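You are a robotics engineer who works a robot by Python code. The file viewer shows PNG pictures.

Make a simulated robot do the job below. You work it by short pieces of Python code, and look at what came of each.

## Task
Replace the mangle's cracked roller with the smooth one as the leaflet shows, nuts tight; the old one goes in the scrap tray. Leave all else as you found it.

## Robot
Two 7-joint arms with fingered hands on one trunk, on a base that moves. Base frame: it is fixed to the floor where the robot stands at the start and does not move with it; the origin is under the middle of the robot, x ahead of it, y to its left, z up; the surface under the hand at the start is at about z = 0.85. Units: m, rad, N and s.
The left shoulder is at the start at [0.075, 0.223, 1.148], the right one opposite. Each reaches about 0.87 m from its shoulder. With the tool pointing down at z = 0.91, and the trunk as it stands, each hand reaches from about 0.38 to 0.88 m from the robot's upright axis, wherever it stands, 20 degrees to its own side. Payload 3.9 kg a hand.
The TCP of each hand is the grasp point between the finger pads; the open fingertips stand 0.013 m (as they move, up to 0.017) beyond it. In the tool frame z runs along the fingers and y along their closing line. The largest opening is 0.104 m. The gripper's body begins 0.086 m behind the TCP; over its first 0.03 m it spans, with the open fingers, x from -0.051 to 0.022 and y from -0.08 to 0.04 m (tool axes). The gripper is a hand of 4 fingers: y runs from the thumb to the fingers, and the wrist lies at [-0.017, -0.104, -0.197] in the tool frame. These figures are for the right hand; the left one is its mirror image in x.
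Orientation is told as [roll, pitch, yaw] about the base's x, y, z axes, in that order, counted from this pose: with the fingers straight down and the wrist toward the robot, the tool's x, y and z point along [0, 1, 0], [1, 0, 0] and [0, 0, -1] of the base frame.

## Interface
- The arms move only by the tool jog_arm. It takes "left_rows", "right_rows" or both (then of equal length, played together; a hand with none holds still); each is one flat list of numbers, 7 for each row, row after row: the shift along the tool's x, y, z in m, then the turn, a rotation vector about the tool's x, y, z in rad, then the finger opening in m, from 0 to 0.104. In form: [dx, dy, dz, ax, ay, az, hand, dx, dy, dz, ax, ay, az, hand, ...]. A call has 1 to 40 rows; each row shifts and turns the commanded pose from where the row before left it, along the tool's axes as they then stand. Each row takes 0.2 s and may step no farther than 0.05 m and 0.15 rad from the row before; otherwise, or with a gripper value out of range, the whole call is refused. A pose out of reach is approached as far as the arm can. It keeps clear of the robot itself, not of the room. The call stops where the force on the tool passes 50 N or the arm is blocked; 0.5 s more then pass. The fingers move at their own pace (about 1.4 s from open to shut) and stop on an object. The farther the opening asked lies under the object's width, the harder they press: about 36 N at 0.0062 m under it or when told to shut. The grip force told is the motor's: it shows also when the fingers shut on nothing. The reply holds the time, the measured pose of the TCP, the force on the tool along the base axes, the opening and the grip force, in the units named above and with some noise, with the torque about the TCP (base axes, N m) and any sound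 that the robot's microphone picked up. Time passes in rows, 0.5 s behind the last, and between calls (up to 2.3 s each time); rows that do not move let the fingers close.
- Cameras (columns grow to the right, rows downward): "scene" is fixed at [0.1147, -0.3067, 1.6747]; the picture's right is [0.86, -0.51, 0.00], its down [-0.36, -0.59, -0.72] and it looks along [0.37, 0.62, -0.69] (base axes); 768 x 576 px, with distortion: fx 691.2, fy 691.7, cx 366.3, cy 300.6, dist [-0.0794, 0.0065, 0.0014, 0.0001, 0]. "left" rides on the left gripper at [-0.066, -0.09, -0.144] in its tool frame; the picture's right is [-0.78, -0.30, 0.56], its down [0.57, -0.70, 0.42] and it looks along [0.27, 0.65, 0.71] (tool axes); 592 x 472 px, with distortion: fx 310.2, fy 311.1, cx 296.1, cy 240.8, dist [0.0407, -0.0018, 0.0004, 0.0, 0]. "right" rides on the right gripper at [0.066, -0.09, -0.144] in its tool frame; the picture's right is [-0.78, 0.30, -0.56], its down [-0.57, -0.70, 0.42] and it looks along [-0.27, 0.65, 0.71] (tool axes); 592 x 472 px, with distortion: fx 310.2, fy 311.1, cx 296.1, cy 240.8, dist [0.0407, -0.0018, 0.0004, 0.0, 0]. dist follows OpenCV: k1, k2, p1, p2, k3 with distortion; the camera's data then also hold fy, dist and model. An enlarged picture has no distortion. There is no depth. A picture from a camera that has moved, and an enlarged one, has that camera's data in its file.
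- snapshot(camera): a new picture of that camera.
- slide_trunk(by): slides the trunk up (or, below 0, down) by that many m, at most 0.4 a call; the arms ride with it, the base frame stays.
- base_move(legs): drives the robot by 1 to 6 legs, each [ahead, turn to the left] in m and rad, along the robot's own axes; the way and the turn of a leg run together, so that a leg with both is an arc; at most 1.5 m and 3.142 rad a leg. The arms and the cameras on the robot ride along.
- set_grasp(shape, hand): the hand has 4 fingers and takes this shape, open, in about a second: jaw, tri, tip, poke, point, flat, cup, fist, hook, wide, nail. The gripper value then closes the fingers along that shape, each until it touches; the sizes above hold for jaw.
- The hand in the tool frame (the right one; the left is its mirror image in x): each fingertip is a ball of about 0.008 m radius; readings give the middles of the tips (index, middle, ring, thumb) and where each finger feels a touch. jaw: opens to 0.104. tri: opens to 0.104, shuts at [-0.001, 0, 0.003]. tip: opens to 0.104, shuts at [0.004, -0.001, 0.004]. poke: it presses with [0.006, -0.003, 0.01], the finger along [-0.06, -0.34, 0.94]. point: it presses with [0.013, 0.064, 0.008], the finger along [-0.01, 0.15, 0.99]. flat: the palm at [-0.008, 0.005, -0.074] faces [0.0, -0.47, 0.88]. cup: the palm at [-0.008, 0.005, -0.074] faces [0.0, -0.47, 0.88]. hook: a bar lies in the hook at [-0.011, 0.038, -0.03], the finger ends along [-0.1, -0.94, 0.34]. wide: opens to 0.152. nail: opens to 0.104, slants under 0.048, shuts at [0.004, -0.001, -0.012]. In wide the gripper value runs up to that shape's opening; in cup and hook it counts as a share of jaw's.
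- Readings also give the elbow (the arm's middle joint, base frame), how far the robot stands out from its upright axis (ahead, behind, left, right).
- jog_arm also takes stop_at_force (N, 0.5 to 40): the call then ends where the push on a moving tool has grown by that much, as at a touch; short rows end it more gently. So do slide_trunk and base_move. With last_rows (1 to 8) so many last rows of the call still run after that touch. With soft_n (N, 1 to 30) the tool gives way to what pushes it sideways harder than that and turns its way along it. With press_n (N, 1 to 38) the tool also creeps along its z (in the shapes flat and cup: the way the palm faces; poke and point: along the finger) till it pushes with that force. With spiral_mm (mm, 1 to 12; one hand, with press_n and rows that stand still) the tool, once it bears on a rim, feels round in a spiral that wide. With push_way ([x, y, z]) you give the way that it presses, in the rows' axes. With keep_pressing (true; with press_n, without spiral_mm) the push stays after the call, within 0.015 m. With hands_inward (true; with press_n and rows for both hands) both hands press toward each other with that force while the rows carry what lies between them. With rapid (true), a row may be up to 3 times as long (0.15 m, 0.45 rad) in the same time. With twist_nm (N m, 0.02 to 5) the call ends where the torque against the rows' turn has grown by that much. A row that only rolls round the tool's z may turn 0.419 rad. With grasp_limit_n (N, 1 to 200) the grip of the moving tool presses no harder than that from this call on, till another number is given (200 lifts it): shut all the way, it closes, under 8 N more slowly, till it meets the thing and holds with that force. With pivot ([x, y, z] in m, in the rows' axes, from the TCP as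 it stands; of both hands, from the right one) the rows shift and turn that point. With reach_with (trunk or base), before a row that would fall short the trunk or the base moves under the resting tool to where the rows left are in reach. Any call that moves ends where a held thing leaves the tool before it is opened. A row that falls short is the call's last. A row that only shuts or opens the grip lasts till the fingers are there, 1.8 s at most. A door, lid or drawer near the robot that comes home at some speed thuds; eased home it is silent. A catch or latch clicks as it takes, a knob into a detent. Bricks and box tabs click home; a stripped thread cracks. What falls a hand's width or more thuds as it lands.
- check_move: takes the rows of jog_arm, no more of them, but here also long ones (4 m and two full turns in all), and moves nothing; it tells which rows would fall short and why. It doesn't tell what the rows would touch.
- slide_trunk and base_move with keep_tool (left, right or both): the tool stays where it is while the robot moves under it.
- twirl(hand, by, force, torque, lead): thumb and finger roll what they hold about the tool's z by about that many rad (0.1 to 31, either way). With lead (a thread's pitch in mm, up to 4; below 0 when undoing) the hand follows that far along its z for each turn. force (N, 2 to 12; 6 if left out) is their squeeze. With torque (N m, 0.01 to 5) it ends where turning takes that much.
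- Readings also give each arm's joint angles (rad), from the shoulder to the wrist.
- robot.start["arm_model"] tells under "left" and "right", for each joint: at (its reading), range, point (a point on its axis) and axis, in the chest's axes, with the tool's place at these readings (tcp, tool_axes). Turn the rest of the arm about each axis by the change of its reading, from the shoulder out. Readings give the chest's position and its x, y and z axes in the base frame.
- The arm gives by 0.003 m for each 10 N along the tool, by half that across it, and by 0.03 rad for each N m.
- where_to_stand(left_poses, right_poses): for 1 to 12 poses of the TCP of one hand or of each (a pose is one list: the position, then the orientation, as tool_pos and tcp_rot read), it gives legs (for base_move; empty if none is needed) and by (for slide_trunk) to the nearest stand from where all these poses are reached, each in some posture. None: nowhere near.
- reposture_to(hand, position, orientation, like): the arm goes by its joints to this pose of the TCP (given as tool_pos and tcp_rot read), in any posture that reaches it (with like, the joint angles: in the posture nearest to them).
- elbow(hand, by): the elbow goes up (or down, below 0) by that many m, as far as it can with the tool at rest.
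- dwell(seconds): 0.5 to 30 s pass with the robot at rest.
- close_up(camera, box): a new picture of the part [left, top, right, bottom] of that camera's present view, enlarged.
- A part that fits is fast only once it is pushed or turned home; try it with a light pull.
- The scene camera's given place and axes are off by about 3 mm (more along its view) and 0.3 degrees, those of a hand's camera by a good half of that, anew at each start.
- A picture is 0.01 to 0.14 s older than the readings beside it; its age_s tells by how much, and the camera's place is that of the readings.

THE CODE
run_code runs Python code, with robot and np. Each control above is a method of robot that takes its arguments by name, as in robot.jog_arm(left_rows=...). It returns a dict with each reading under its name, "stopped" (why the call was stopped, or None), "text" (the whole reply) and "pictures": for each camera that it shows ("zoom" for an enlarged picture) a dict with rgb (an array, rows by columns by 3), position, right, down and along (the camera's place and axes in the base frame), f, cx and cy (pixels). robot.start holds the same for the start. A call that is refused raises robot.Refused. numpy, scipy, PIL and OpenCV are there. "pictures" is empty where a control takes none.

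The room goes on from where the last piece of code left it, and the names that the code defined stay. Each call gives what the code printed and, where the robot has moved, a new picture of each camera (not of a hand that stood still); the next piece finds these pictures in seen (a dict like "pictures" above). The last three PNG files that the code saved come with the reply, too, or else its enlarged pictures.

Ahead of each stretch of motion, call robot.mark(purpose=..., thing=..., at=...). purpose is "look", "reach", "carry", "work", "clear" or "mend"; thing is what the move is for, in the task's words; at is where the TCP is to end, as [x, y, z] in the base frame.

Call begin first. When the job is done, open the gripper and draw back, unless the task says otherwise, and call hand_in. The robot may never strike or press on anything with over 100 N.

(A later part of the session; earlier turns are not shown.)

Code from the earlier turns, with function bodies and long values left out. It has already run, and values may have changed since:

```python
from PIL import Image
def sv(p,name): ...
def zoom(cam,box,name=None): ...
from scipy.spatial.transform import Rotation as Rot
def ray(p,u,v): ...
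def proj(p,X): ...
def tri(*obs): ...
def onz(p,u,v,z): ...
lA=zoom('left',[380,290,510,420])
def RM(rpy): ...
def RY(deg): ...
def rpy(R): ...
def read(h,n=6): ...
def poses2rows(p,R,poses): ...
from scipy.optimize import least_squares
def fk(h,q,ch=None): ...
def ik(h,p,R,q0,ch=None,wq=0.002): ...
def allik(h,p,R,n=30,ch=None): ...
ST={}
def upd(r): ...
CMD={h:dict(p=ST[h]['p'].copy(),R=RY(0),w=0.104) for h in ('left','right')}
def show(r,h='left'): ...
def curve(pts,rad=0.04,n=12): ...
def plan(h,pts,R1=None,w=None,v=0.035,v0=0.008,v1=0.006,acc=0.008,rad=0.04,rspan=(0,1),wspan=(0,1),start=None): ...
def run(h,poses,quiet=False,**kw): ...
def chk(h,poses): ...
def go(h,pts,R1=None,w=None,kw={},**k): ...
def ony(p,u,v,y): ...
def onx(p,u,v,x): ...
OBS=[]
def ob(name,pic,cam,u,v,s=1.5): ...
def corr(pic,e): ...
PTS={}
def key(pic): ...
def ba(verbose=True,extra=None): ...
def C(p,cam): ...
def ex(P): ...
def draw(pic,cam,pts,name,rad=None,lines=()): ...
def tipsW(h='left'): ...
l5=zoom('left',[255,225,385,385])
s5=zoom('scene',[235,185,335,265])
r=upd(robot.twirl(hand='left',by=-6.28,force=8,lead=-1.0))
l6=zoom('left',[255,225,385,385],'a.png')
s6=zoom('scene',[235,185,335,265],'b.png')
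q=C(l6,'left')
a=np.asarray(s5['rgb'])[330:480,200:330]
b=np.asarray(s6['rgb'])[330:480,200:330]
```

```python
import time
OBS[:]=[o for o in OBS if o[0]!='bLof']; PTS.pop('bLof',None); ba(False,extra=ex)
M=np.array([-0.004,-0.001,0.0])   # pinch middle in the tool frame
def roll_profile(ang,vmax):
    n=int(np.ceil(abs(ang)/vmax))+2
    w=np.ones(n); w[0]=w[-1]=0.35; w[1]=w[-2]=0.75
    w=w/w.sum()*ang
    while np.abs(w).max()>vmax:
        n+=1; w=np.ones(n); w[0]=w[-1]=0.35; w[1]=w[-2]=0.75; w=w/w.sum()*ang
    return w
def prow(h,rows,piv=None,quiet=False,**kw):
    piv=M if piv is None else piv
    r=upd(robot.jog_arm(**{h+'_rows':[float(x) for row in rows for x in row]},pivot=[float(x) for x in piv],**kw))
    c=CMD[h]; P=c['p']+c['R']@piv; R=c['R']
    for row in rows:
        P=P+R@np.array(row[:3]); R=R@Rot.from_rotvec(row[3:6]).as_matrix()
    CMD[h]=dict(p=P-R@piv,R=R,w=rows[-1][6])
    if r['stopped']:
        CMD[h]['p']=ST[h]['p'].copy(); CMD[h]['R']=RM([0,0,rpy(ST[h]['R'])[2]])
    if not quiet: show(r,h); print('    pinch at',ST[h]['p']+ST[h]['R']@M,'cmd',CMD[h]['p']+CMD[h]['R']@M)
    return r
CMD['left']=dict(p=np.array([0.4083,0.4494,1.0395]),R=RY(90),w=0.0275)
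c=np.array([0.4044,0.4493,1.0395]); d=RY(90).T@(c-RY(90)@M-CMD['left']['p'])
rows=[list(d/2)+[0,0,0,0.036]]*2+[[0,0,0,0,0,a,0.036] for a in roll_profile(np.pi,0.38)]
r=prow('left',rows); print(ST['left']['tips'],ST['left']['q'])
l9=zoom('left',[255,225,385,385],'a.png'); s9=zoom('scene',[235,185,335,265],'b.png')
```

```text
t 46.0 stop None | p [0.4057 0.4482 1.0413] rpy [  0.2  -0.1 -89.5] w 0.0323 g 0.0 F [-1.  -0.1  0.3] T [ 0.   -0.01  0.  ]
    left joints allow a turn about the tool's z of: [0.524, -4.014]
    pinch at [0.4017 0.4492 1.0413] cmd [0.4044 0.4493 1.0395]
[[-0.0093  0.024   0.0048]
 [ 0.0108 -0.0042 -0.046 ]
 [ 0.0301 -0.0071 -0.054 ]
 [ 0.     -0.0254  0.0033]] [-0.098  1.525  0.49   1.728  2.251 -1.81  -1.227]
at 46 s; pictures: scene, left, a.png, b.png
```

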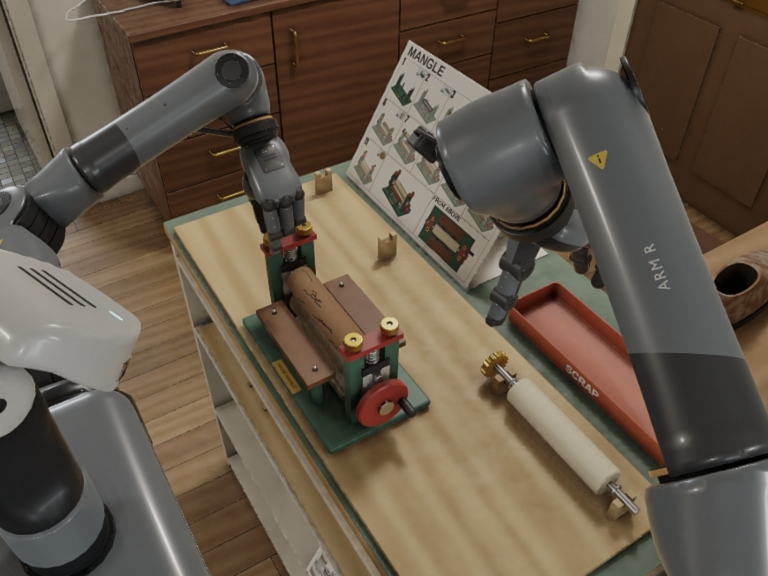

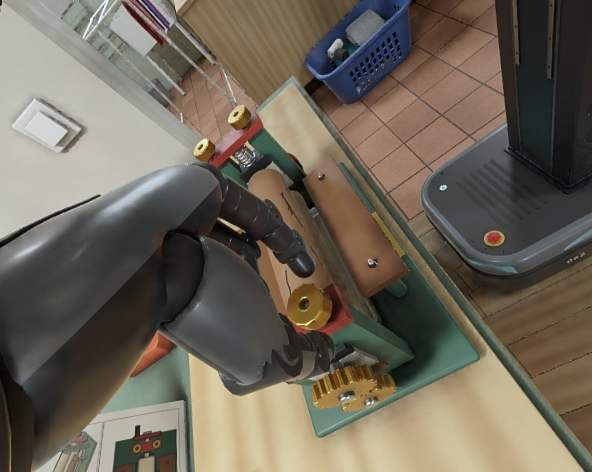

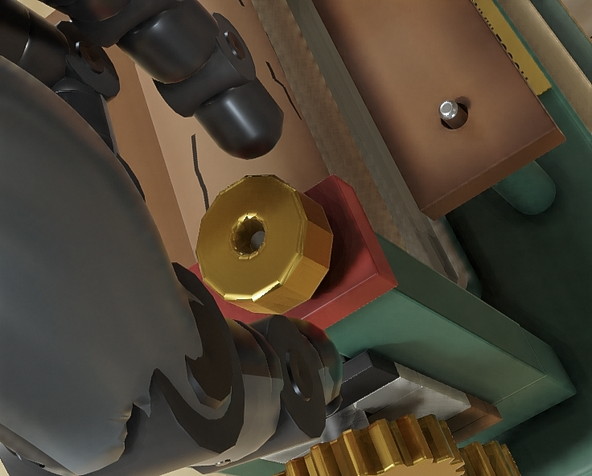

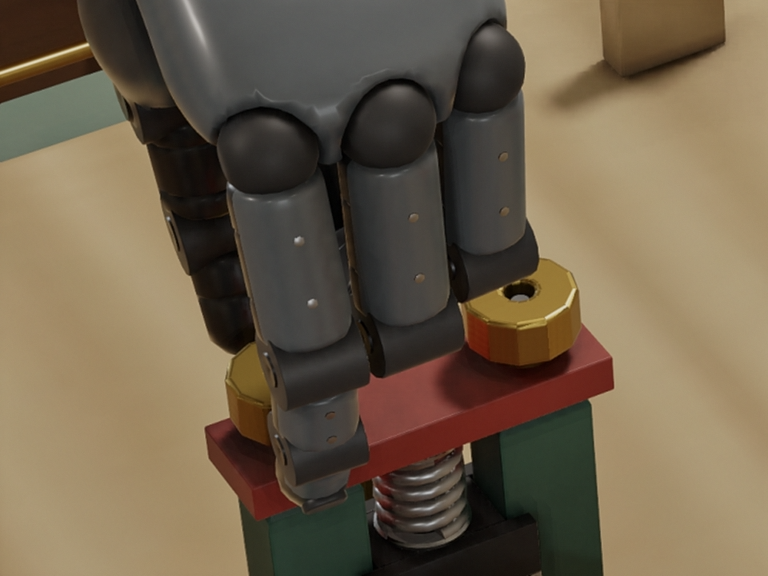

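```python
c=robot.check_move(left_rows=[0,0,0,0,0,0,0.036]); print(c)
print(ST['left']['p']+ST['left']['tips']@ST['left']['R'].T)
print(r['text'])
```

```text
{'stopped': None, 'text': 'every row is in reach\nleft fingertips at the last pose, as now bent (base frame): [[0.398, 0.423, 1.035], [0.417, 0.451, 1.086], [0.436, 0.454, 1.094], [0.406, 0.473, 1.038]]', 'every row is in reach': '', 'left fingertips at the last pose, as now bent (base frame)': [[0.398, 0.423, 1.035], [0.417, 0.451, 1.086], [0.436, 0.454, 1.094], [0.406, 0.473, 1.038]], 'pictures': {}}
[[0.3966 0.4241 1.0365]
 [0.4163 0.4526 1.0873]
 [0.4355 0.4557 1.0954]
 [0.4055 0.4736 1.0379]]
time: 46.0
left_tool_pos: [0.4057, 0.4482, 1.0413]
left_tcp_rot: [0.004, -0.002, -1.562]
left_wrist_force: [-1.0, -0.1, 0.3]
left_wrist_torque: [0.0, -0.01, 0.0]
left_gripper_width: 0.0323
left_grasp_force: 0.0
left_shape: tip
left_fingertips: [[-0.0093, 0.024, 0.0048], [0.0108, -0.0042, -0.046], [0.0301, -0.0071, -0.054], [0.0, -0.0254, 0.0033]]
left_joint angles: [-0.098, 1.525, 0.49, 1.728, 2.251, -1.81, -1.227]
left_elbow: [0.0877, 0.5118, 1.1424]
right_tool_pos: [0.5051, 0.013, 1.231]
right_tcp_rot: [0.001, 0.002, 0.0]
right_wrist_force: [0.2, -0.3, -0.5]
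right_wrist_torque: [0.0, 0.01, 0.0]
right_gripper_width: 0.1037
right_grasp_force: 0.0
right_shape: jaw
right_fingertips: [[0.0123, 0.0589, 0.0031], [-0.0104, 0.0596, 0.0039], [-0.0352, 0.06, 0.0001], [-0.0006, -0.0596, 0.0003]]
right_joint angles: [1.864, 0.845, -0.942, 1.545, -1.765, 1.785, -2.082]
right_elbow: [0.3317, -0.3139, 1.2922]
left joints allow a turn about the tool's z of: [0.524, -4.014]
trunk travel left (down, up): [-0.598, 0.342]
robot x, y, heading: [-0.0007, 0.0011, -0.003]
stands out: [0.583, 0.235, 0.607, 0.385]
chest position: [0.0006, 0.001, 1.1415]
chest axes: [[1.0, 0.0, -0.0003], [0.0, 1.0, -0.0002], [0.0003, 0.0002, 1.0]]
at 46 s; pictures: scene
```

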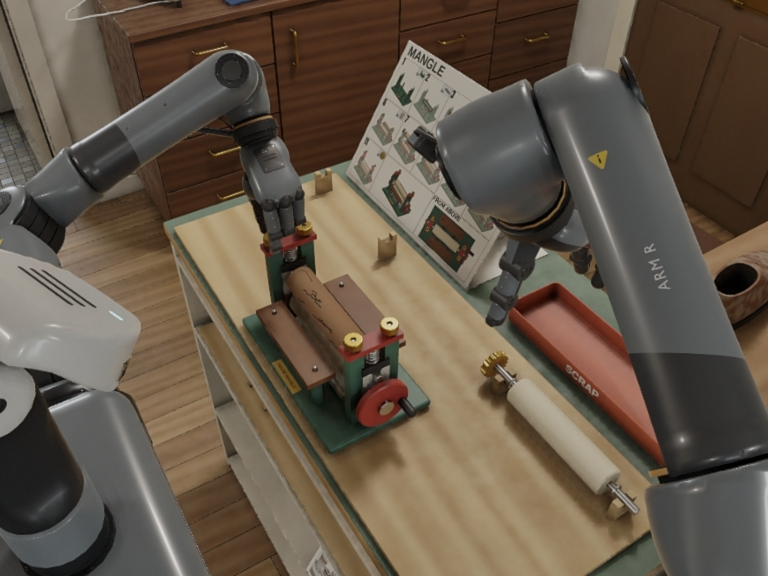

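```python
def get_cmd(h,n=10):
    rg=np.random.default_rng(1); pr=[];Y=[]
    for i in range(n):
        d=rg.normal(size=3); d*=(0.15 if i%2 else 0.02)/np.linalg.norm(d); a=rg.normal(size=3); a*=rg.uniform(1.5,3.0)/np.linalg.norm(a)
        if i<2: d=np.eye(3)[i*2]*1.5; a=np.zeros(3)
        c=robot.check_move(**{h+'_rows':[float(x) for x in list(d)+list(a)+[0.03]]})
        Y.append(c[h+' fingertips at the last pose, as now bent (base frame)']); pr.append((d,Rot.from_rotvec(a).as_matrix()))
    Y=np.array(Y); Rb=ST[h]['R']
    def f(x):
        R=Rb@Rot.from_rotvec(x[3:6]).as_matrix(); t=x[6:].reshape(4,3)
        return np.array([x[:3]+R@d+t@(R@Q).T for d,Q in pr]).ravel()-Y.ravel()
    s=least_squares(f,np.r_[ST[h]['p'],0,0,0,ST[h]['tips'].ravel()])
    return s.x[:3],Rb@Rot.from_rotvec(s.x[3:6]).as_matrix(),s.x[6:].reshape(4,3),np.sqrt((s.fun**2).mean())
def sync(h,verbose=False):
    p,R,t,e=get_cmd(h); CMD[h]['p']=p; CMD[h]['R']=R
    if verbose: print('cmd',p,np.degrees(rpy(R)).round(2),'rms',round(e,5))
    return t
t0=time.time(); t=sync('left',True); print(t,time.time()-t0)
```

```text
cmd [0.4064 0.4468 1.0404] [  0.03   0.2  -89.52] rms 0.00029
[[-0.0091  0.024   0.005 ]
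 [ 0.0109 -0.0038 -0.0459]
 [ 0.0298 -0.007  -0.054 ]
 [ 0.0001 -0.0259  0.003 ]] 4.627884387969971
at 46 s; pictures: scene
```

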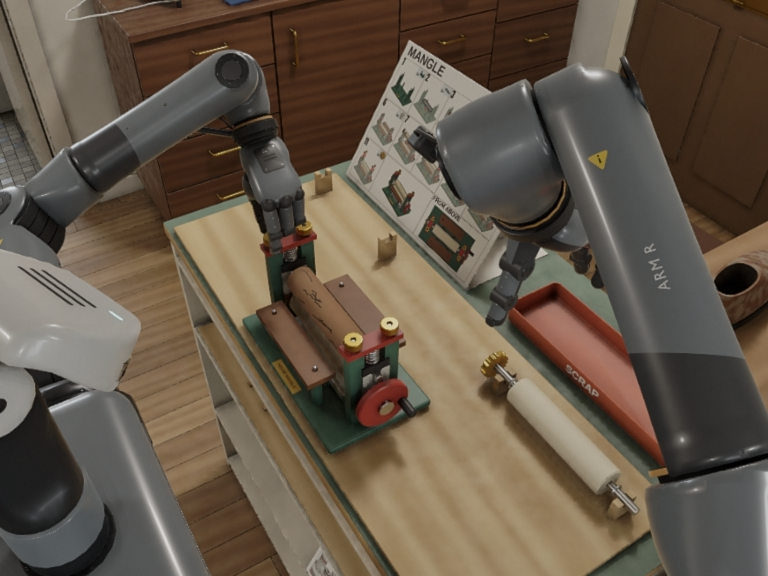

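```python
def shift_to(h,c,piv=None):
    piv=M if piv is None else piv
    return list(CMD[h]['R'].T@(np.array(c)-(CMD[h]['p']+CMD[h]['R']@piv)))
c=np.array([0.4044,0.4490,1.0395])
r=prow('left',[shift_to('left',c)+[0,0,0,0.030],[0,0,0,0,0,0,0.012],[0,0,0,0,0,0,0.012],[0,0,0,0,0,0,0.012]],grasp_limit_n=10); print(ST['left']['tips'])
la=zoom('left',[255,225,385,385],'a.png')
rows=[[0,0,-0.0015,0,0,0,0.012]]+[[0,0,0,0,0,a,0.012] for a in roll_profile(-np.pi,0.25)]+[[0,0,0,0,0,0,0.012]]*3
r=prow('left',rows); print(ST['left']['tips'])
lb=zoom('left',[255,225,385,385],'b.png'); sb=zoom('scene',[235,185,335,265],'c.png')
```

```text
t 47.7 stop None | p [0.4076 0.4479 1.039 ] rpy [  0.1  -0.1 -89.5] w 0.0206 g 10.1 F [-0.6 -0.8 -0.5] T [-0.02  0.    0.03]
    left_mean force: [-1.07, -1.16, 0.26] | left_touch: [[-0.0083, 0.0115, 0.0038], -, -, [0.0, -0.0127, 0.0011]] | left joints allow a turn about the tool's z of: [0.524, -4.014]
    pinch at [0.4036 0.4489 1.039 ] cmd [0.4044 0.449  1.0395]
[[-0.0076  0.0157  0.0041]
 [ 0.0109 -0.0028 -0.0529]
 [ 0.0295 -0.0067 -0.0609]
 [ 0.0016 -0.019   0.002 ]]
t 51.6 stop None | p [0.3998 0.4507 1.0408] rpy [ 0.2 -0.1 90.6] w 0.0194 g 9.8 F [-0.5 -0.7 -1.1] T [-0.02  0.   -0.05]
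    left_mean force: [-1.72, -0.96, -1.64] | left_touch: [[-0.007, 0.01, 0.0048], -, -, [0.0003, -0.0144, 0.0036]] | left joints allow a turn about the tool's z of: [3.84, -1.222]
    pinch at [0.4038 0.4497 1.0408] cmd [0.4044 0.449  1.041 ]
[[-0.0084  0.0145  0.0037]
 [ 0.011  -0.0017 -0.0583]
 [ 0.0302 -0.0047 -0.0635]
 [ 0.0013 -0.0199  0.0034]]
at 52 s; pictures: scene, left, a.png, b.png, c.png
```

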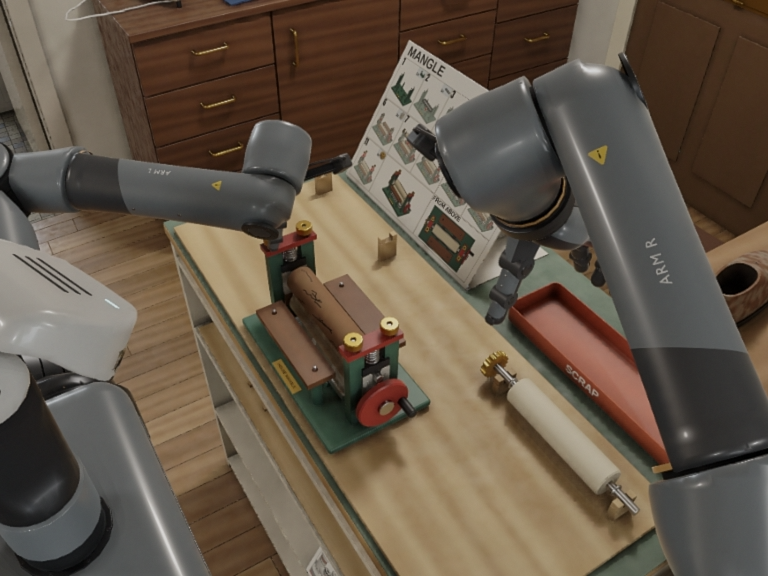

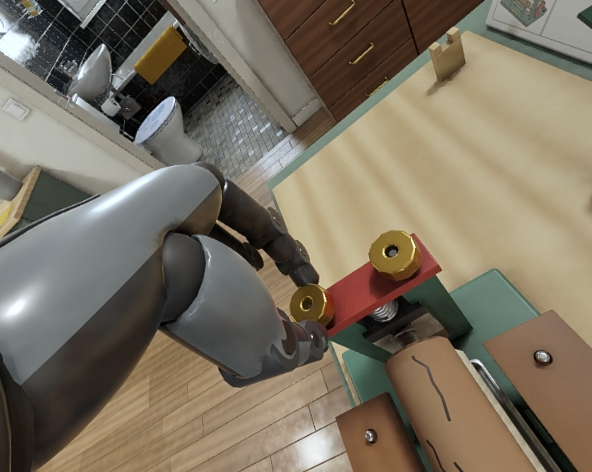

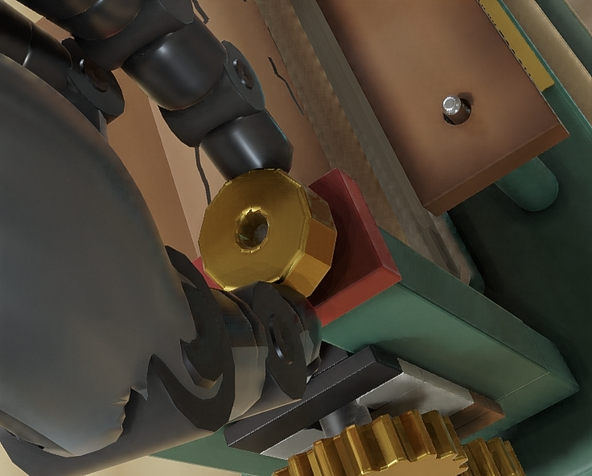

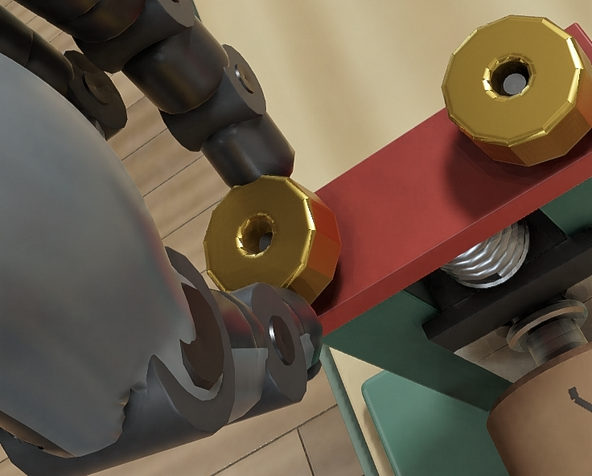

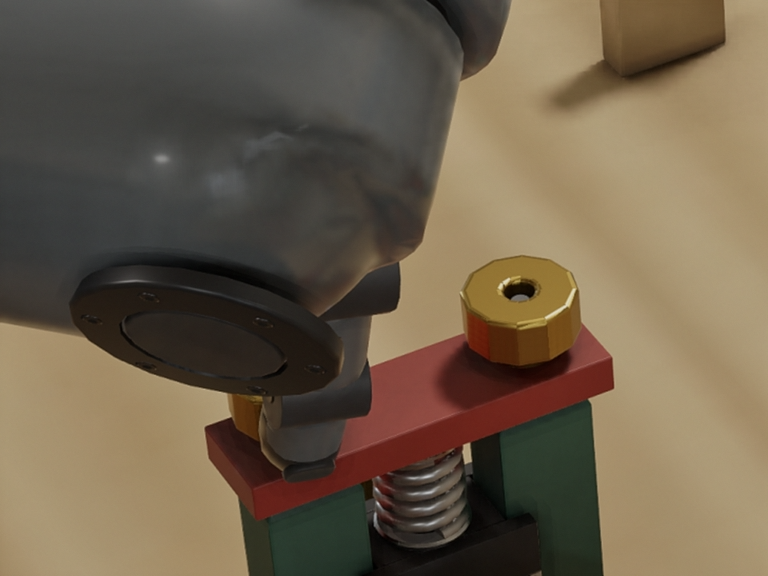

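```python
M=np.array([-0.004,-0.0013,0.0])
def meanF(r,h='left'): return np.array(r.get(h+'_mean force',ST[h]['F']))
def undo_stroke(c,ang=np.pi,back=None,pull=0.003,wo=0.034,wc=0.012,lim=10,vt=0.25):
    back=ang if back is None else back
    rows=[]
    d=np.array(shift_to('left',c))
    if back>0:
        rows+=[[0,0,0,0,0,0,wo],list(d)+[0,0,0,wo]]+[[0,0,0,0,0,a,wo] for a in roll_profile(back,0.38)]
    elif np.linalg.norm(d)>2e-4: rows+=[list(d)+[0,0,0,CMD['left']['w']]]
    rows+=[[0,0,0,0,0,0,wc],[0,0,-pull,0,0,0,wc]]+[[0,0,0,0,0,a,wc] for a in roll_profile(-ang,vt)]+[[0,0,0,0,0,0,wc]]*3
    r=prow('left',rows,quiet=True,grasp_limit_n=lim); s=ST['left']
    print('t',r['time'],r['stopped'],'F',meanF(r),'T',s['T'],'w',s['w'],'pinch',s['p']+s['R']@M,'yaw',np.degrees(rpy(s['R'])[2]).round(0),r.get('left_touch'),[l for l in r['text'].split('\n') if 'sound' in l or 'heard' in l])
    return r
zc=1.040; Z=[]
for i in range(3):
    r=undo_stroke([0.4048,0.4492,zc]); zc+=0.0005
    Z.append(zoom('left',[255,225,385,385]))
    if r['stopped'] or meanF(r)[2]>-1.3: break
sv(Z[0],'a.png'); sv(Z[-1],'b.png'); sb=zoom('scene',[235,185,335,265],'c.png')
```

```text
t 60.2 None F [-4.58 -0.69 -3.01] T [ 0.05  0.05 -0.05] w 0.0175 pinch [0.4031 0.4486 1.041 ] yaw 90.0 [[-0.0076, 0.0086, 0.0043], None, None, [-0.0016, -0.0146, 0.0026]] []
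t 69.1 None F [-4.97 -2.14 -2.58] T [-0.03  0.02 -0.05] w 0.0207 pinch [0.4039 0.4475 1.0441] yaw 90.0 [[-0.0059, 0.0107, 0.003], None, None, [-0.001, -0.013, 0.0029]] []
t 78.3 None F [-8.43 -1.53 -0.11] T [-0.04  0.   -0.06] w 0.0198 pinch [0.403  0.4497 1.0445] yaw 90.0 [[-0.0082, 0.0104, 0.0038], None, None, [-0.0006, -0.0134, 0.0028]] []
at 78 s; pictures: scene, left, a.png, b.png, c.png
```

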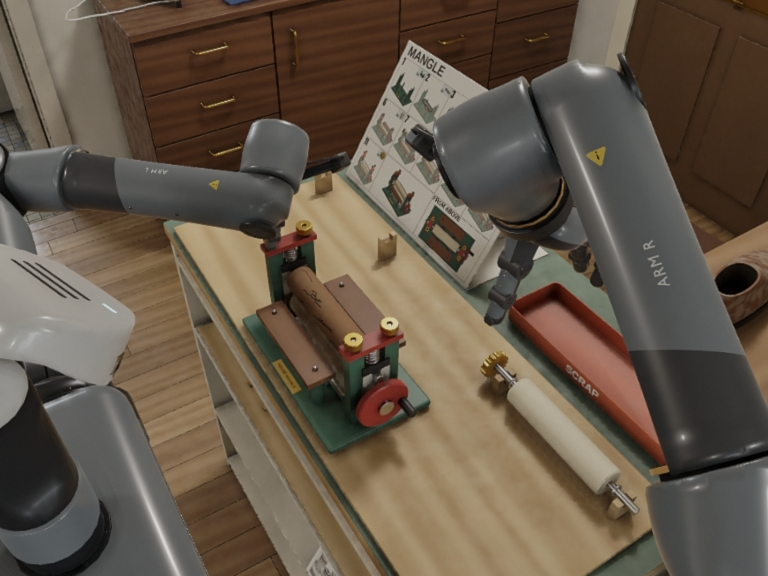

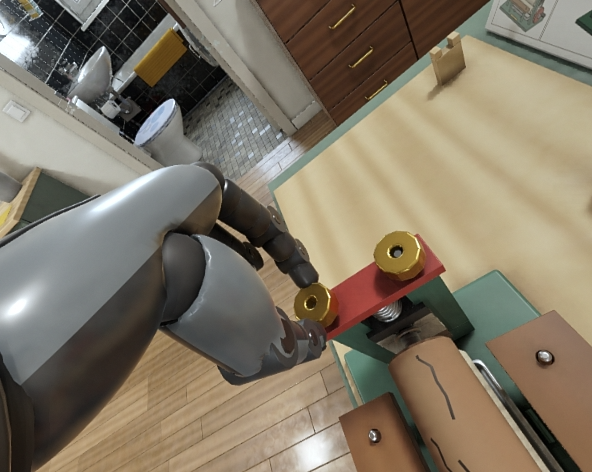

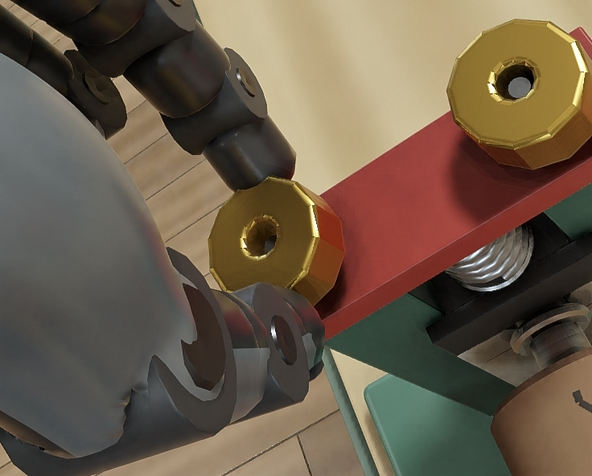

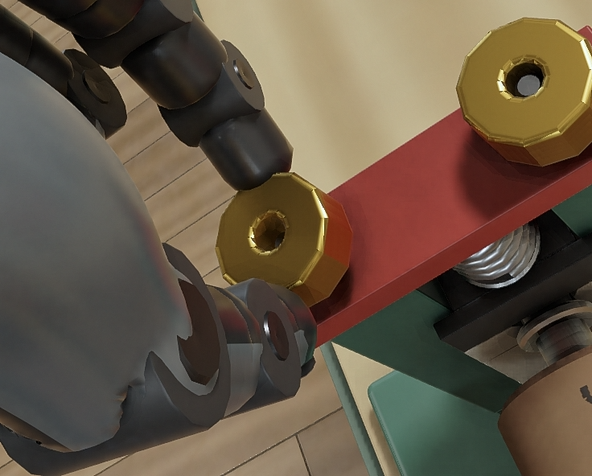

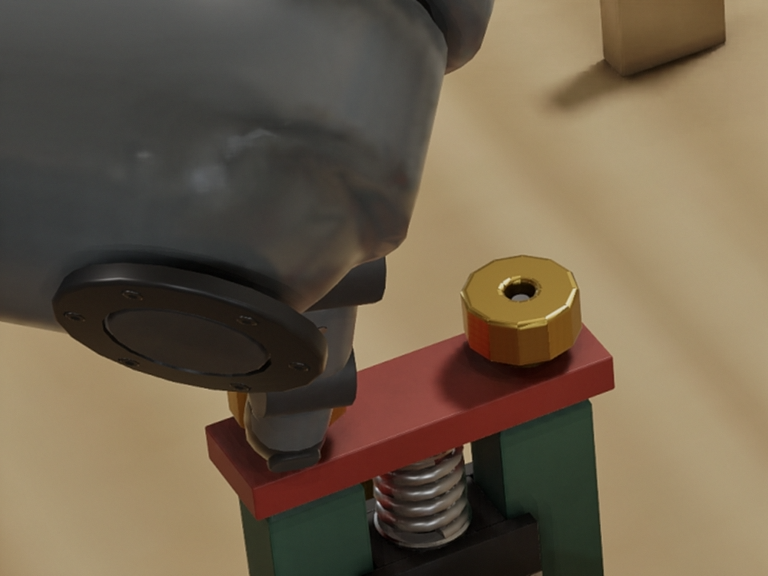

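```python
print('book',CMD['left']['p'],np.degrees(rpy(CMD['left']['R']))); sync('left',True); print(ST['left']['p'],np.degrees(rpy(ST['left']['R'])))
def ray_to_axis(q,u,v,xy):
    o,d=ray(q,u,v); t=np.dot(np.array(xy)-o[:2],d[:2])/np.dot(d[:2],d[:2]); return o+t*d
for pic,a,b in [(l6,(226,243),(469,86)),(lb,(254,235),(507,78)),(Z[0],(259,236),(512,81)),(Z[2],(267,232),(522,78))]:
    q=C(pic,'left'); far=onz(q,*b,1.0413); off=PTS['nLf']-far
    print('far',far,'near',ray_to_axis(q,*a,PTS['nLn'][:2]-off[:2])+off)
sv(Z[1],'a.png')
```

```text
book [0.4008 0.4505 1.044 ] [-0.0315 -0.2006 90.4793]
cmd [0.4009 0.4504 1.044 ] [-0.04 -0.18 90.56] rms 0.00023
[0.399  0.451  1.0445] [-0.2865 -0.2865 90.4127]
far [0.4576 0.4488 1.0413] near [0.404  0.4489 1.0427]
far [0.4569 0.4483 1.0413] near [0.4046 0.4493 1.0432]
far [0.4565 0.4477 1.0413] near [0.4048 0.4494 1.0435]
far [0.4564 0.4488 1.0413] near [0.4043 0.4491 1.0447]
at 78 s; pictures: scene, a.png
```

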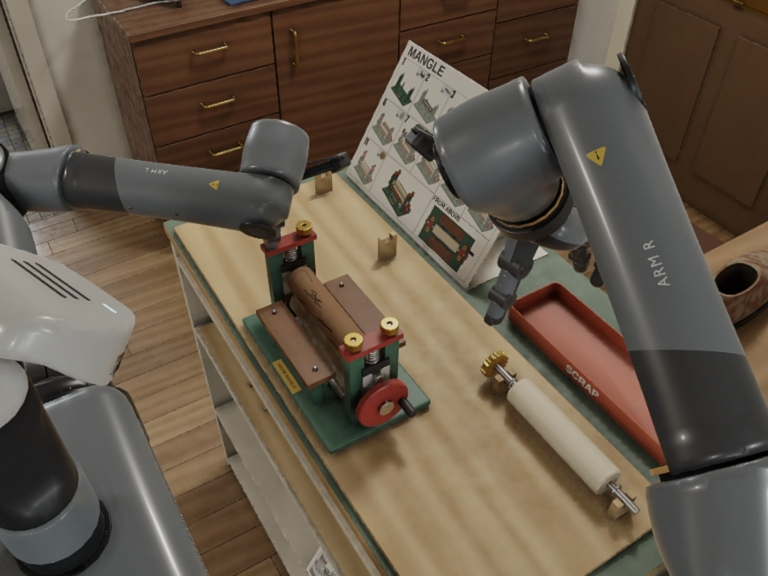

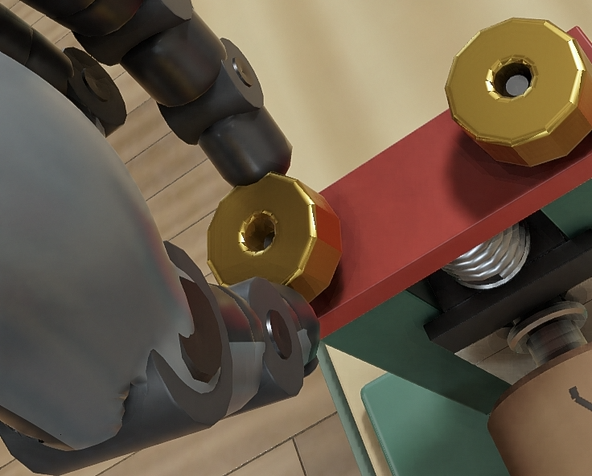

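```python
def undo_stroke(c,ang=np.pi,back=None,pull=0.003,wo=0.034,wc=0.012,lim=8,vt=0.25):
    back=ang if back is None else back
    rows=[]
    d=np.array(shift_to('left',c))
    if back>0:
        rows+=[[0,0,0,0,0,0,wo],list(d)+[0,0,0,wo]]+[[0,0,0,0,0,a,wo] for a in roll_profile(back,0.38)]
    elif np.linalg.norm(d)>2e-4: rows+=[list(d)+[0,0,0,CMD['left']['w']]]
    rows+=[[0,0,0,0,0,0,wc]]+[[0,0,0,0,0,a,wc] for a in roll_profile(-ang,vt)]+[[0,0,-pull,0,0,0,wc]]+[[0,0,0,0,0,0,wc]]*3
    r=prow('left',rows,quiet=True,grasp_limit_n=lim); s=ST['left']
    print('t',r['time'],r['stopped'],'F',meanF(r),'T',s['T'],'w',s['w'],'pinch',s['p']+s['R']@M,'yaw',np.degrees(rpy(s['R'])[2]).round(0),r.get('left_touch'),[l for l in r['text'].split('\n') if 'sound' in l or 'heard' in l])
    return r
cxy=np.array([0.4042,0.4490]); zc=1.0415; Z=[]
for i in range(4):
    r=undo_stroke([*cxy,zc]); zc+=0.0005
    Z.append(zoom('left',[255,225,385,385]))
    F=meanF(r); cxy+=np.clip((F[:2]-[-0.6,0])*0.00004,-0.0003,0.0003)
    if r['stopped'] or F[2]>-1.3: break
print(cxy,i)
sv(Z[0],'a.png'); sv(Z[-1],'b.png'); sb=zoom('scene',[235,185,335,265],'c.png')
```

```text
t 87.1 None F [-1.46 -3.06 -3.08] T [ 0.04  0.03 -0.04] w 0.0229 pinch [0.4037 0.4485 1.0428] yaw 91.0 [[-0.0076, 0.0103, 0.0033], None, None, [-0.0008, -0.0129, 0.0018]] []
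t 96.5 None F [-1.   -1.57 -2.1 ] T [-0.01  0.02 -0.01] w 0.0164 pinch [0.4035 0.4487 1.043 ] yaw 91.0 [[-0.0076, 0.0098, 0.0033], None, None, [-0.0013, -0.0122, 0.0032]] []
t 105.3 None F [-0.23 -0.22 -0.09] T [-0.01 -0.01 -0.02] w 0.0176 pinch [0.4048 0.4492 1.0459] yaw 91.0 [[-0.0069, 0.0107, 0.0029], None, None, [-0.0023, -0.0139, 0.0032]] []
[0.4042 0.4488] 2
at 105 s; pictures: scene, a.png, b.png, c.png
```

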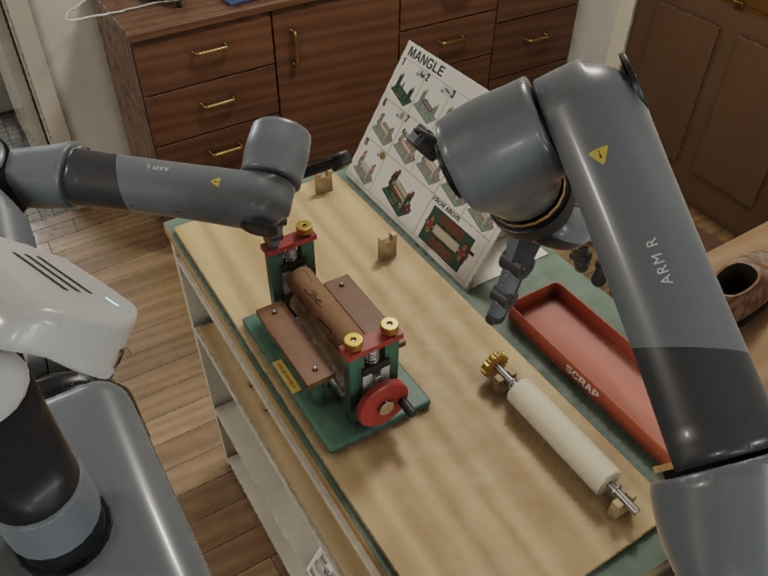

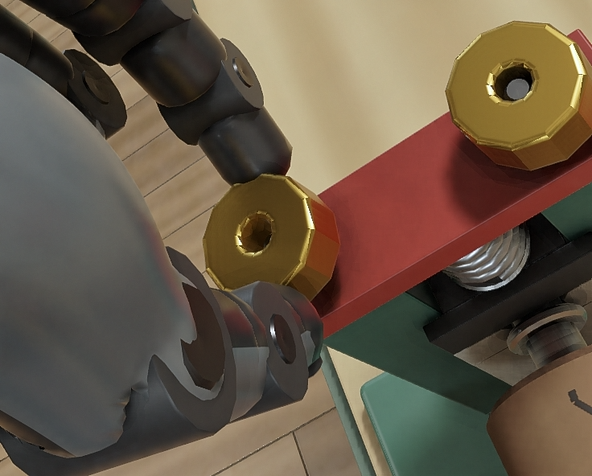

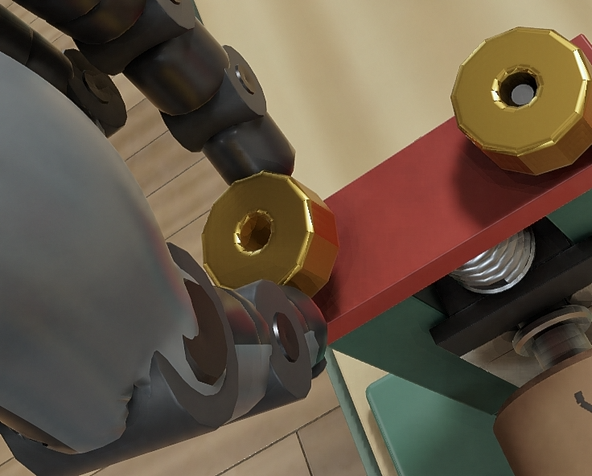

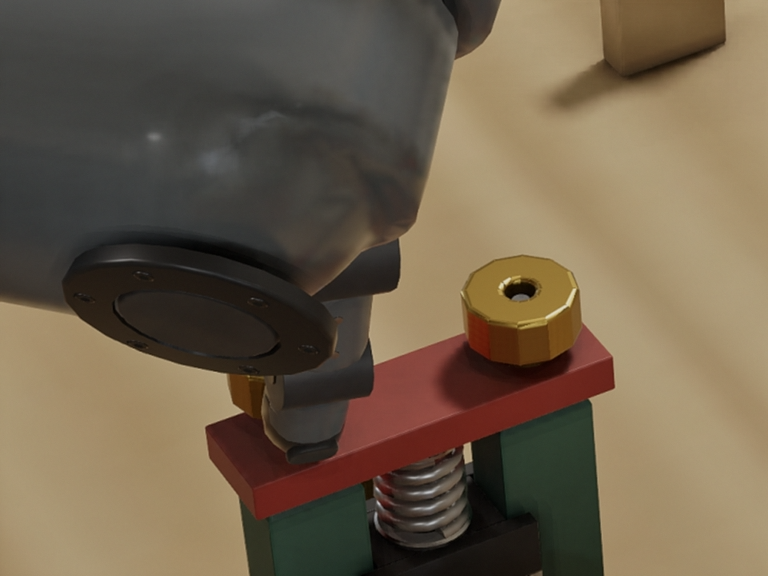

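```python
print('in hand',ray_to_axis(C(Z[-1],'left'),253,231,(ST['left']['p']+ST['left']['R']@M)[:2]),ST['left']['p'])
PARK={}
robot.mark(purpose='carry',thing='near nut at the gear end',at=[0.39,0.594,0.874])
p0=CMD['left']['p']
r=go('left',[p0+[0,0,0.045],[0.39,0.594,1.085],[0.39,0.594,0.89]],RY(0),v0=0.004,rad=[0.025,0.07],rspan=(0.08,0.62))
lq=zoom('left',[255,225,385,385],'a.png')
r=go('left',[[0.39,0.594,0.868]],v=0.003,v0=0.003,v1=0.003,kw=dict(stop_at_force=2))
lq2=zoom('left',[255,225,385,385],'b.png'); sq=zoom('scene',[190,200,290,300],'c.png')
```

```text
in hand [0.4037 0.4484 1.0491] [0.4008 0.4505 1.0459]
t 110.0 stop None | p [0.3894 0.5947 0.8914] rpy [ 0.1 -0.2  0.2] w 0.0169 g 8.2 F [ 0.  -0.2  0. ] T [0.02 0.01 0.01]
    left_touch: [[-0.0074, 0.0101, 0.0037], -, -, [-0.0027, -0.014, 0.003]] | left joints allow a turn about the tool's z of: [2.967, -2.793]
    meas-cmd mm [-0.6  0.7  1.4]
t 112.0 stop stopped in row 7 (left hand): the force on the tool changed by as much as was asked; the commanded pose now lies on the row's line, as far along as the tool got | p [0.3898 0.5939 0.8751] rpy [ 0.1 -0.2  0.2] w 0.0169 g 8.2 F [ 0.3 -0.1  0.1] T [ 0.   -0.02 -0.02]
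    left_touch: [[-0.0074, 0.0097, 0.0042], -, -, [-0.0012, -0.0137, 0.0021]] | left joints allow a turn about the tool's z of: [2.967, -2.793] | stopped in row 7 (left hand): the force on the tool changed by as much as was asked; the commanded pose now lies on the row's line, as far along as the tool got
    meas-cmd mm [0. 0. 0.]
at 112 s; pictures: scene, left, a.png, b.png, c.png
```

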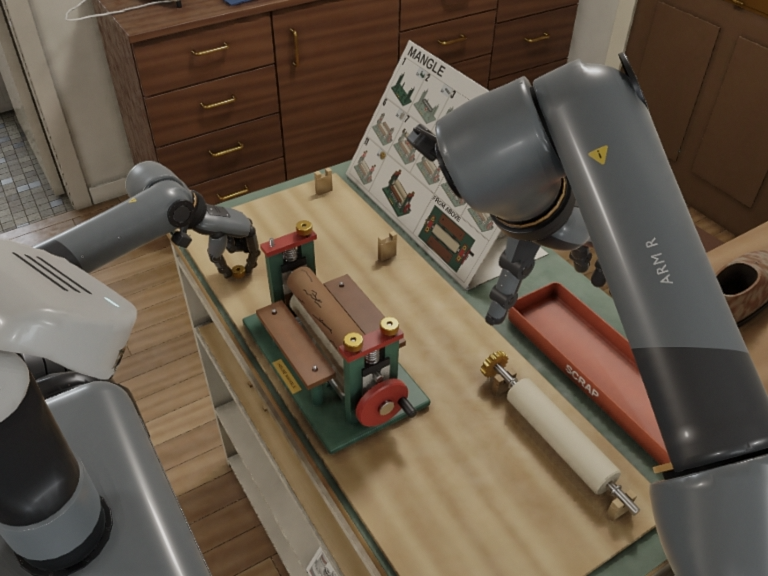

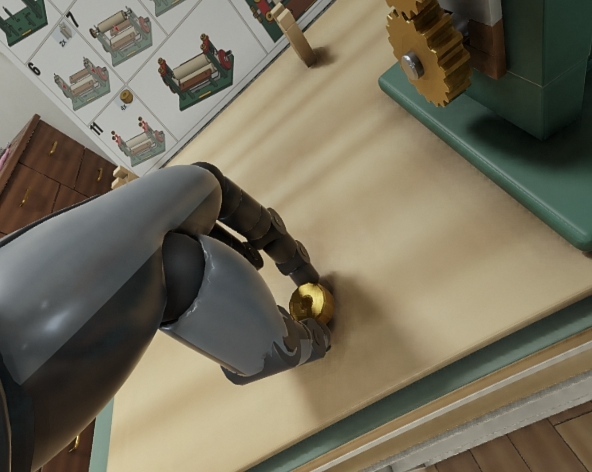

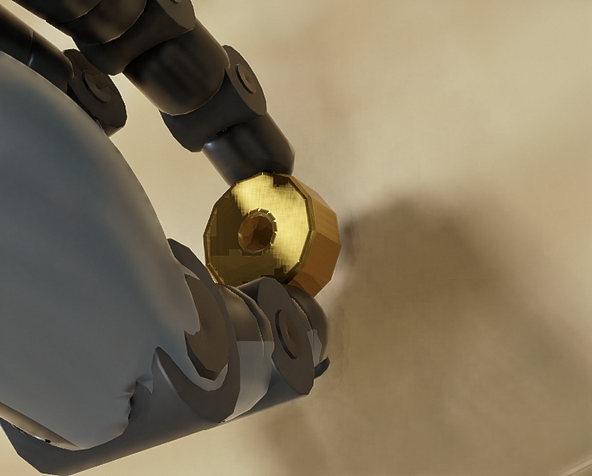

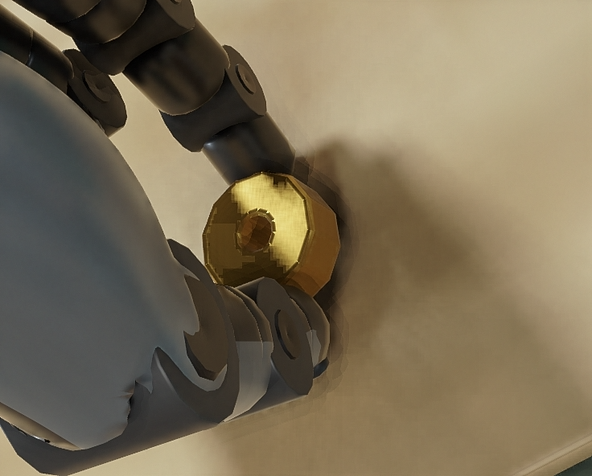

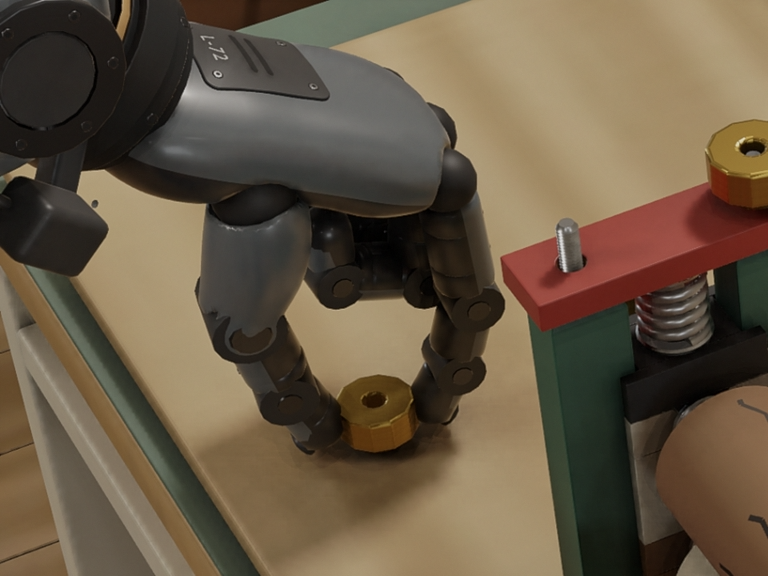

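```python
sync('left',True)
PARK['nLn']=dict(p=ST['left']['p'].copy(),cmd=CMD['left']['p'].copy(),R=CMD['left']['R'].copy(),pic=lq2)
zoom('left',[15,0,185,120],'a.png'); zoom('left',[130,0,260,110],'b.png'); lg=zoom('left',[370,0,570,160],'c.png')
```

```text
cmd [0.39   0.594  0.8751] [ 0.03 -0.04  0.03] rms 0.00026
at 112 s; pictures: scene, a.png, b.png, c.png
```

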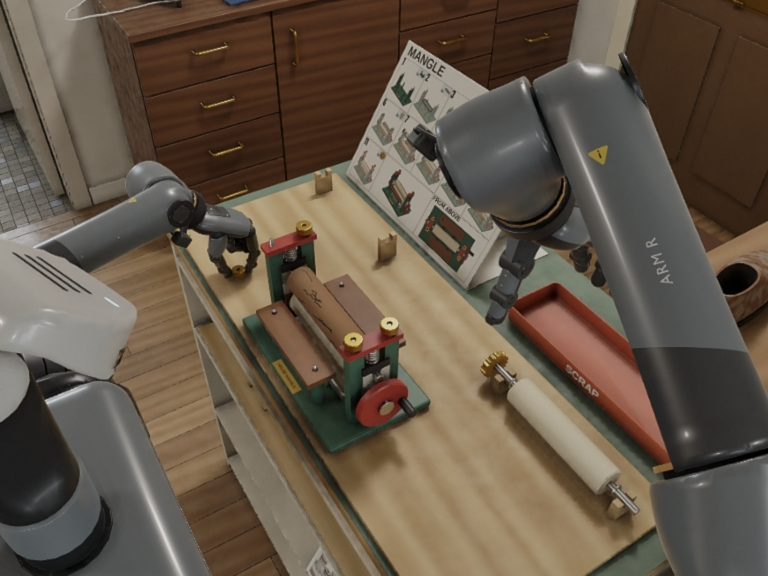

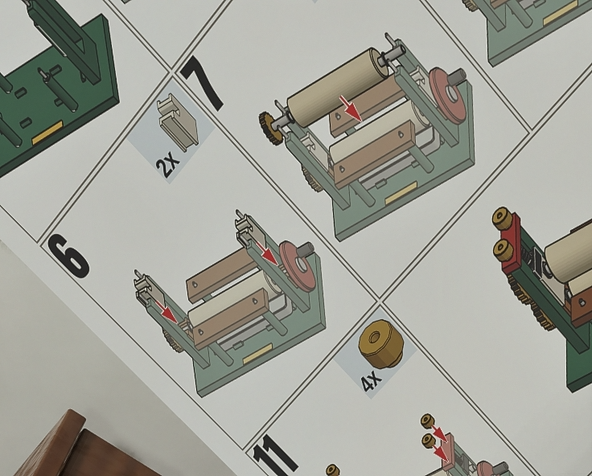

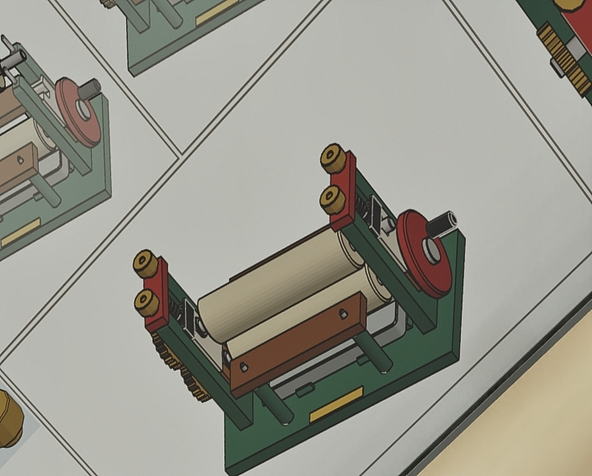

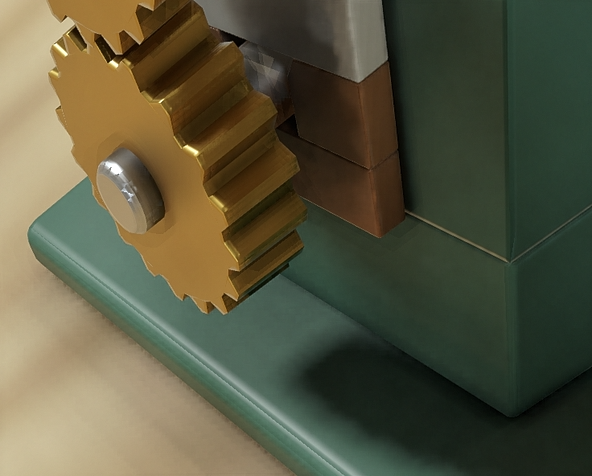

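```python
def tcp_for(c,R): return np.array(c,float)-R@M
def opn(h,w,n=1): return [(CMD[h]['p'].copy(),CMD[h]['R'].copy(),w)]*n
def release_go(h,wrel,pts,R1,w,**k):
    st=dict(CMD[h]); st['w']=wrel
    ps=opn(h,wrel)+plan(h,pts,R1,w,start=st,**k)
    c=robot.check_move(**{h+'_rows':poses2rows(CMD[h]['p'],CMD[h]['R'],ps[:40])})
    if 'every row is in reach' not in c['text']: print(c['text']); raise RuntimeError('not in reach')
    return run(h,ps)
cLf=np.array([0.4578,0.4490]); T=tcp_for([*cLf,1.0385],RY(-90))
robot.mark(purpose='reach',thing='far nut at the gear end',at=list(T))
p0=CMD['left']['p']
r=release_go('left',0.036,[[p0[0],p0[1],1.09],[T[0],T[1],1.09],T],RY(-90),0.038,v0=0.006,v1=0.004,rad=[0.07,0.025],rspan=(0.2,0.85))
l10=zoom('left',[255,225,385,385],'a.png'); s10=zoom('scene',[220,195,340,285],'b.png')
print(proj(C(l10,'left'),PTS['nLf']))
```

```text
t 117.7 stop None | p [0.4629 0.4474 1.038 ] rpy [  0.   -0.1 -90. ] w 0.0344 g 0.1 F [-0.2 -0.4  0. ] T [ 0.   -0.01  0.02]
    left joints allow a turn about the tool's z of: [0.524, -0.175]
    meas-cmd mm [ 1.1 -0.3 -0.5]
[[254.7528 233.5902]]
at 118 s; pictures: scene, left, a.png, b.png
```

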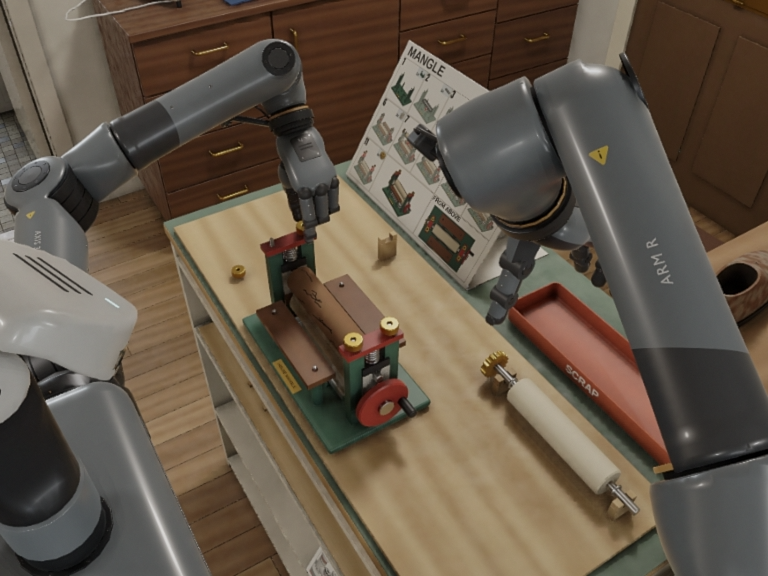

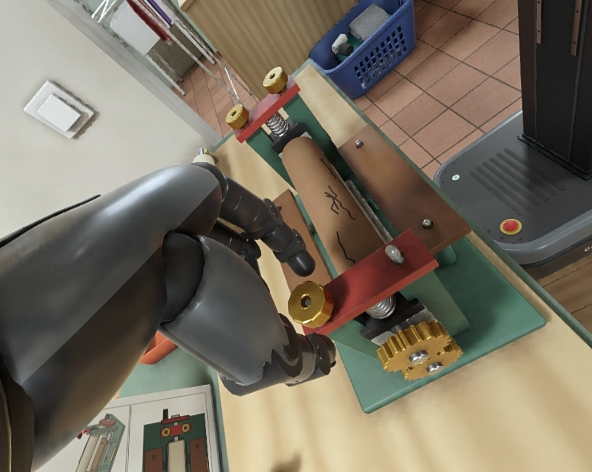

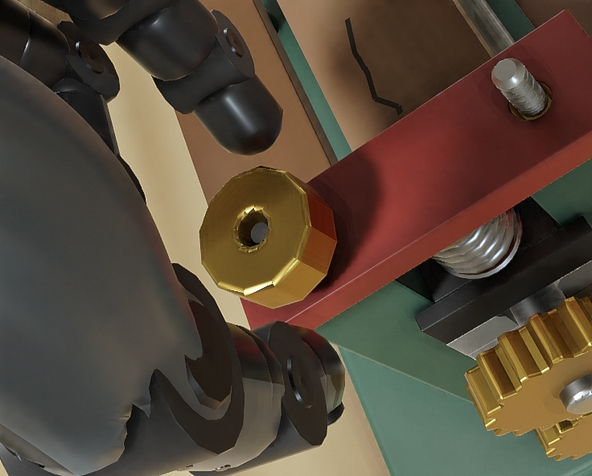

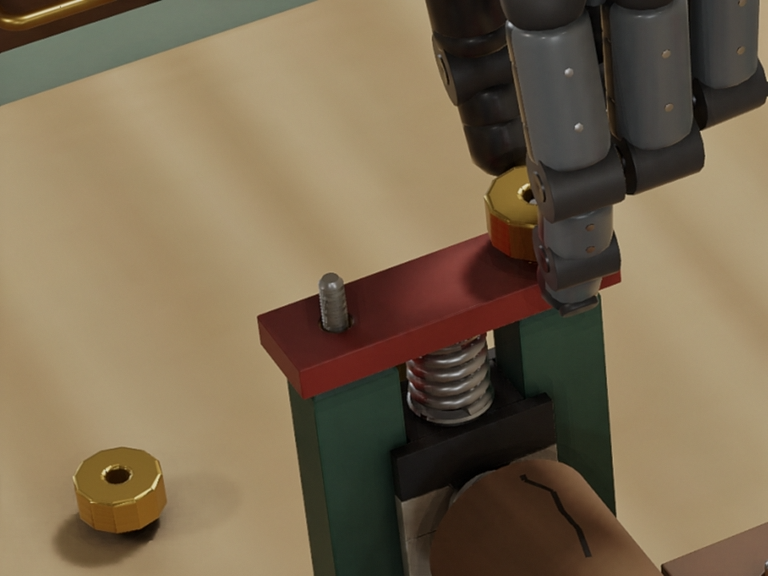

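```python
print(ST['left']['q'],r['left_elbow'],ST['chest'])
def chk_roll(angs,w=0.02):
    p=CMD['left']['p'];R=CMD['left']['R'];c=p+R@M;ps=[]
    for a in angs:
        R=R@Rot.from_rotvec([0,0,a]).as_matrix(); ps.append((c-R@M,R,w))
    return robot.check_move(left_rows=poses2rows(CMD['left']['p'],CMD['left']['R'],ps))['text']
print(chk_roll(roll_profile(-np.pi,0.25)))
```

```text
[ 0.38   1.587 -0.063  1.553  2.258 -1.754 -1.312] [0.1367, 0.505, 1.1682] [0.0001 0.001  1.1482]
every row is in reach
left fingertips at the last pose, as now bent (base frame): [[0.462, 0.475, 1.034], [0.442, 0.446, 1.084], [0.423, 0.443, 1.092], [0.453, 0.422, 1.035]]
at 118 s; pictures: scene
```

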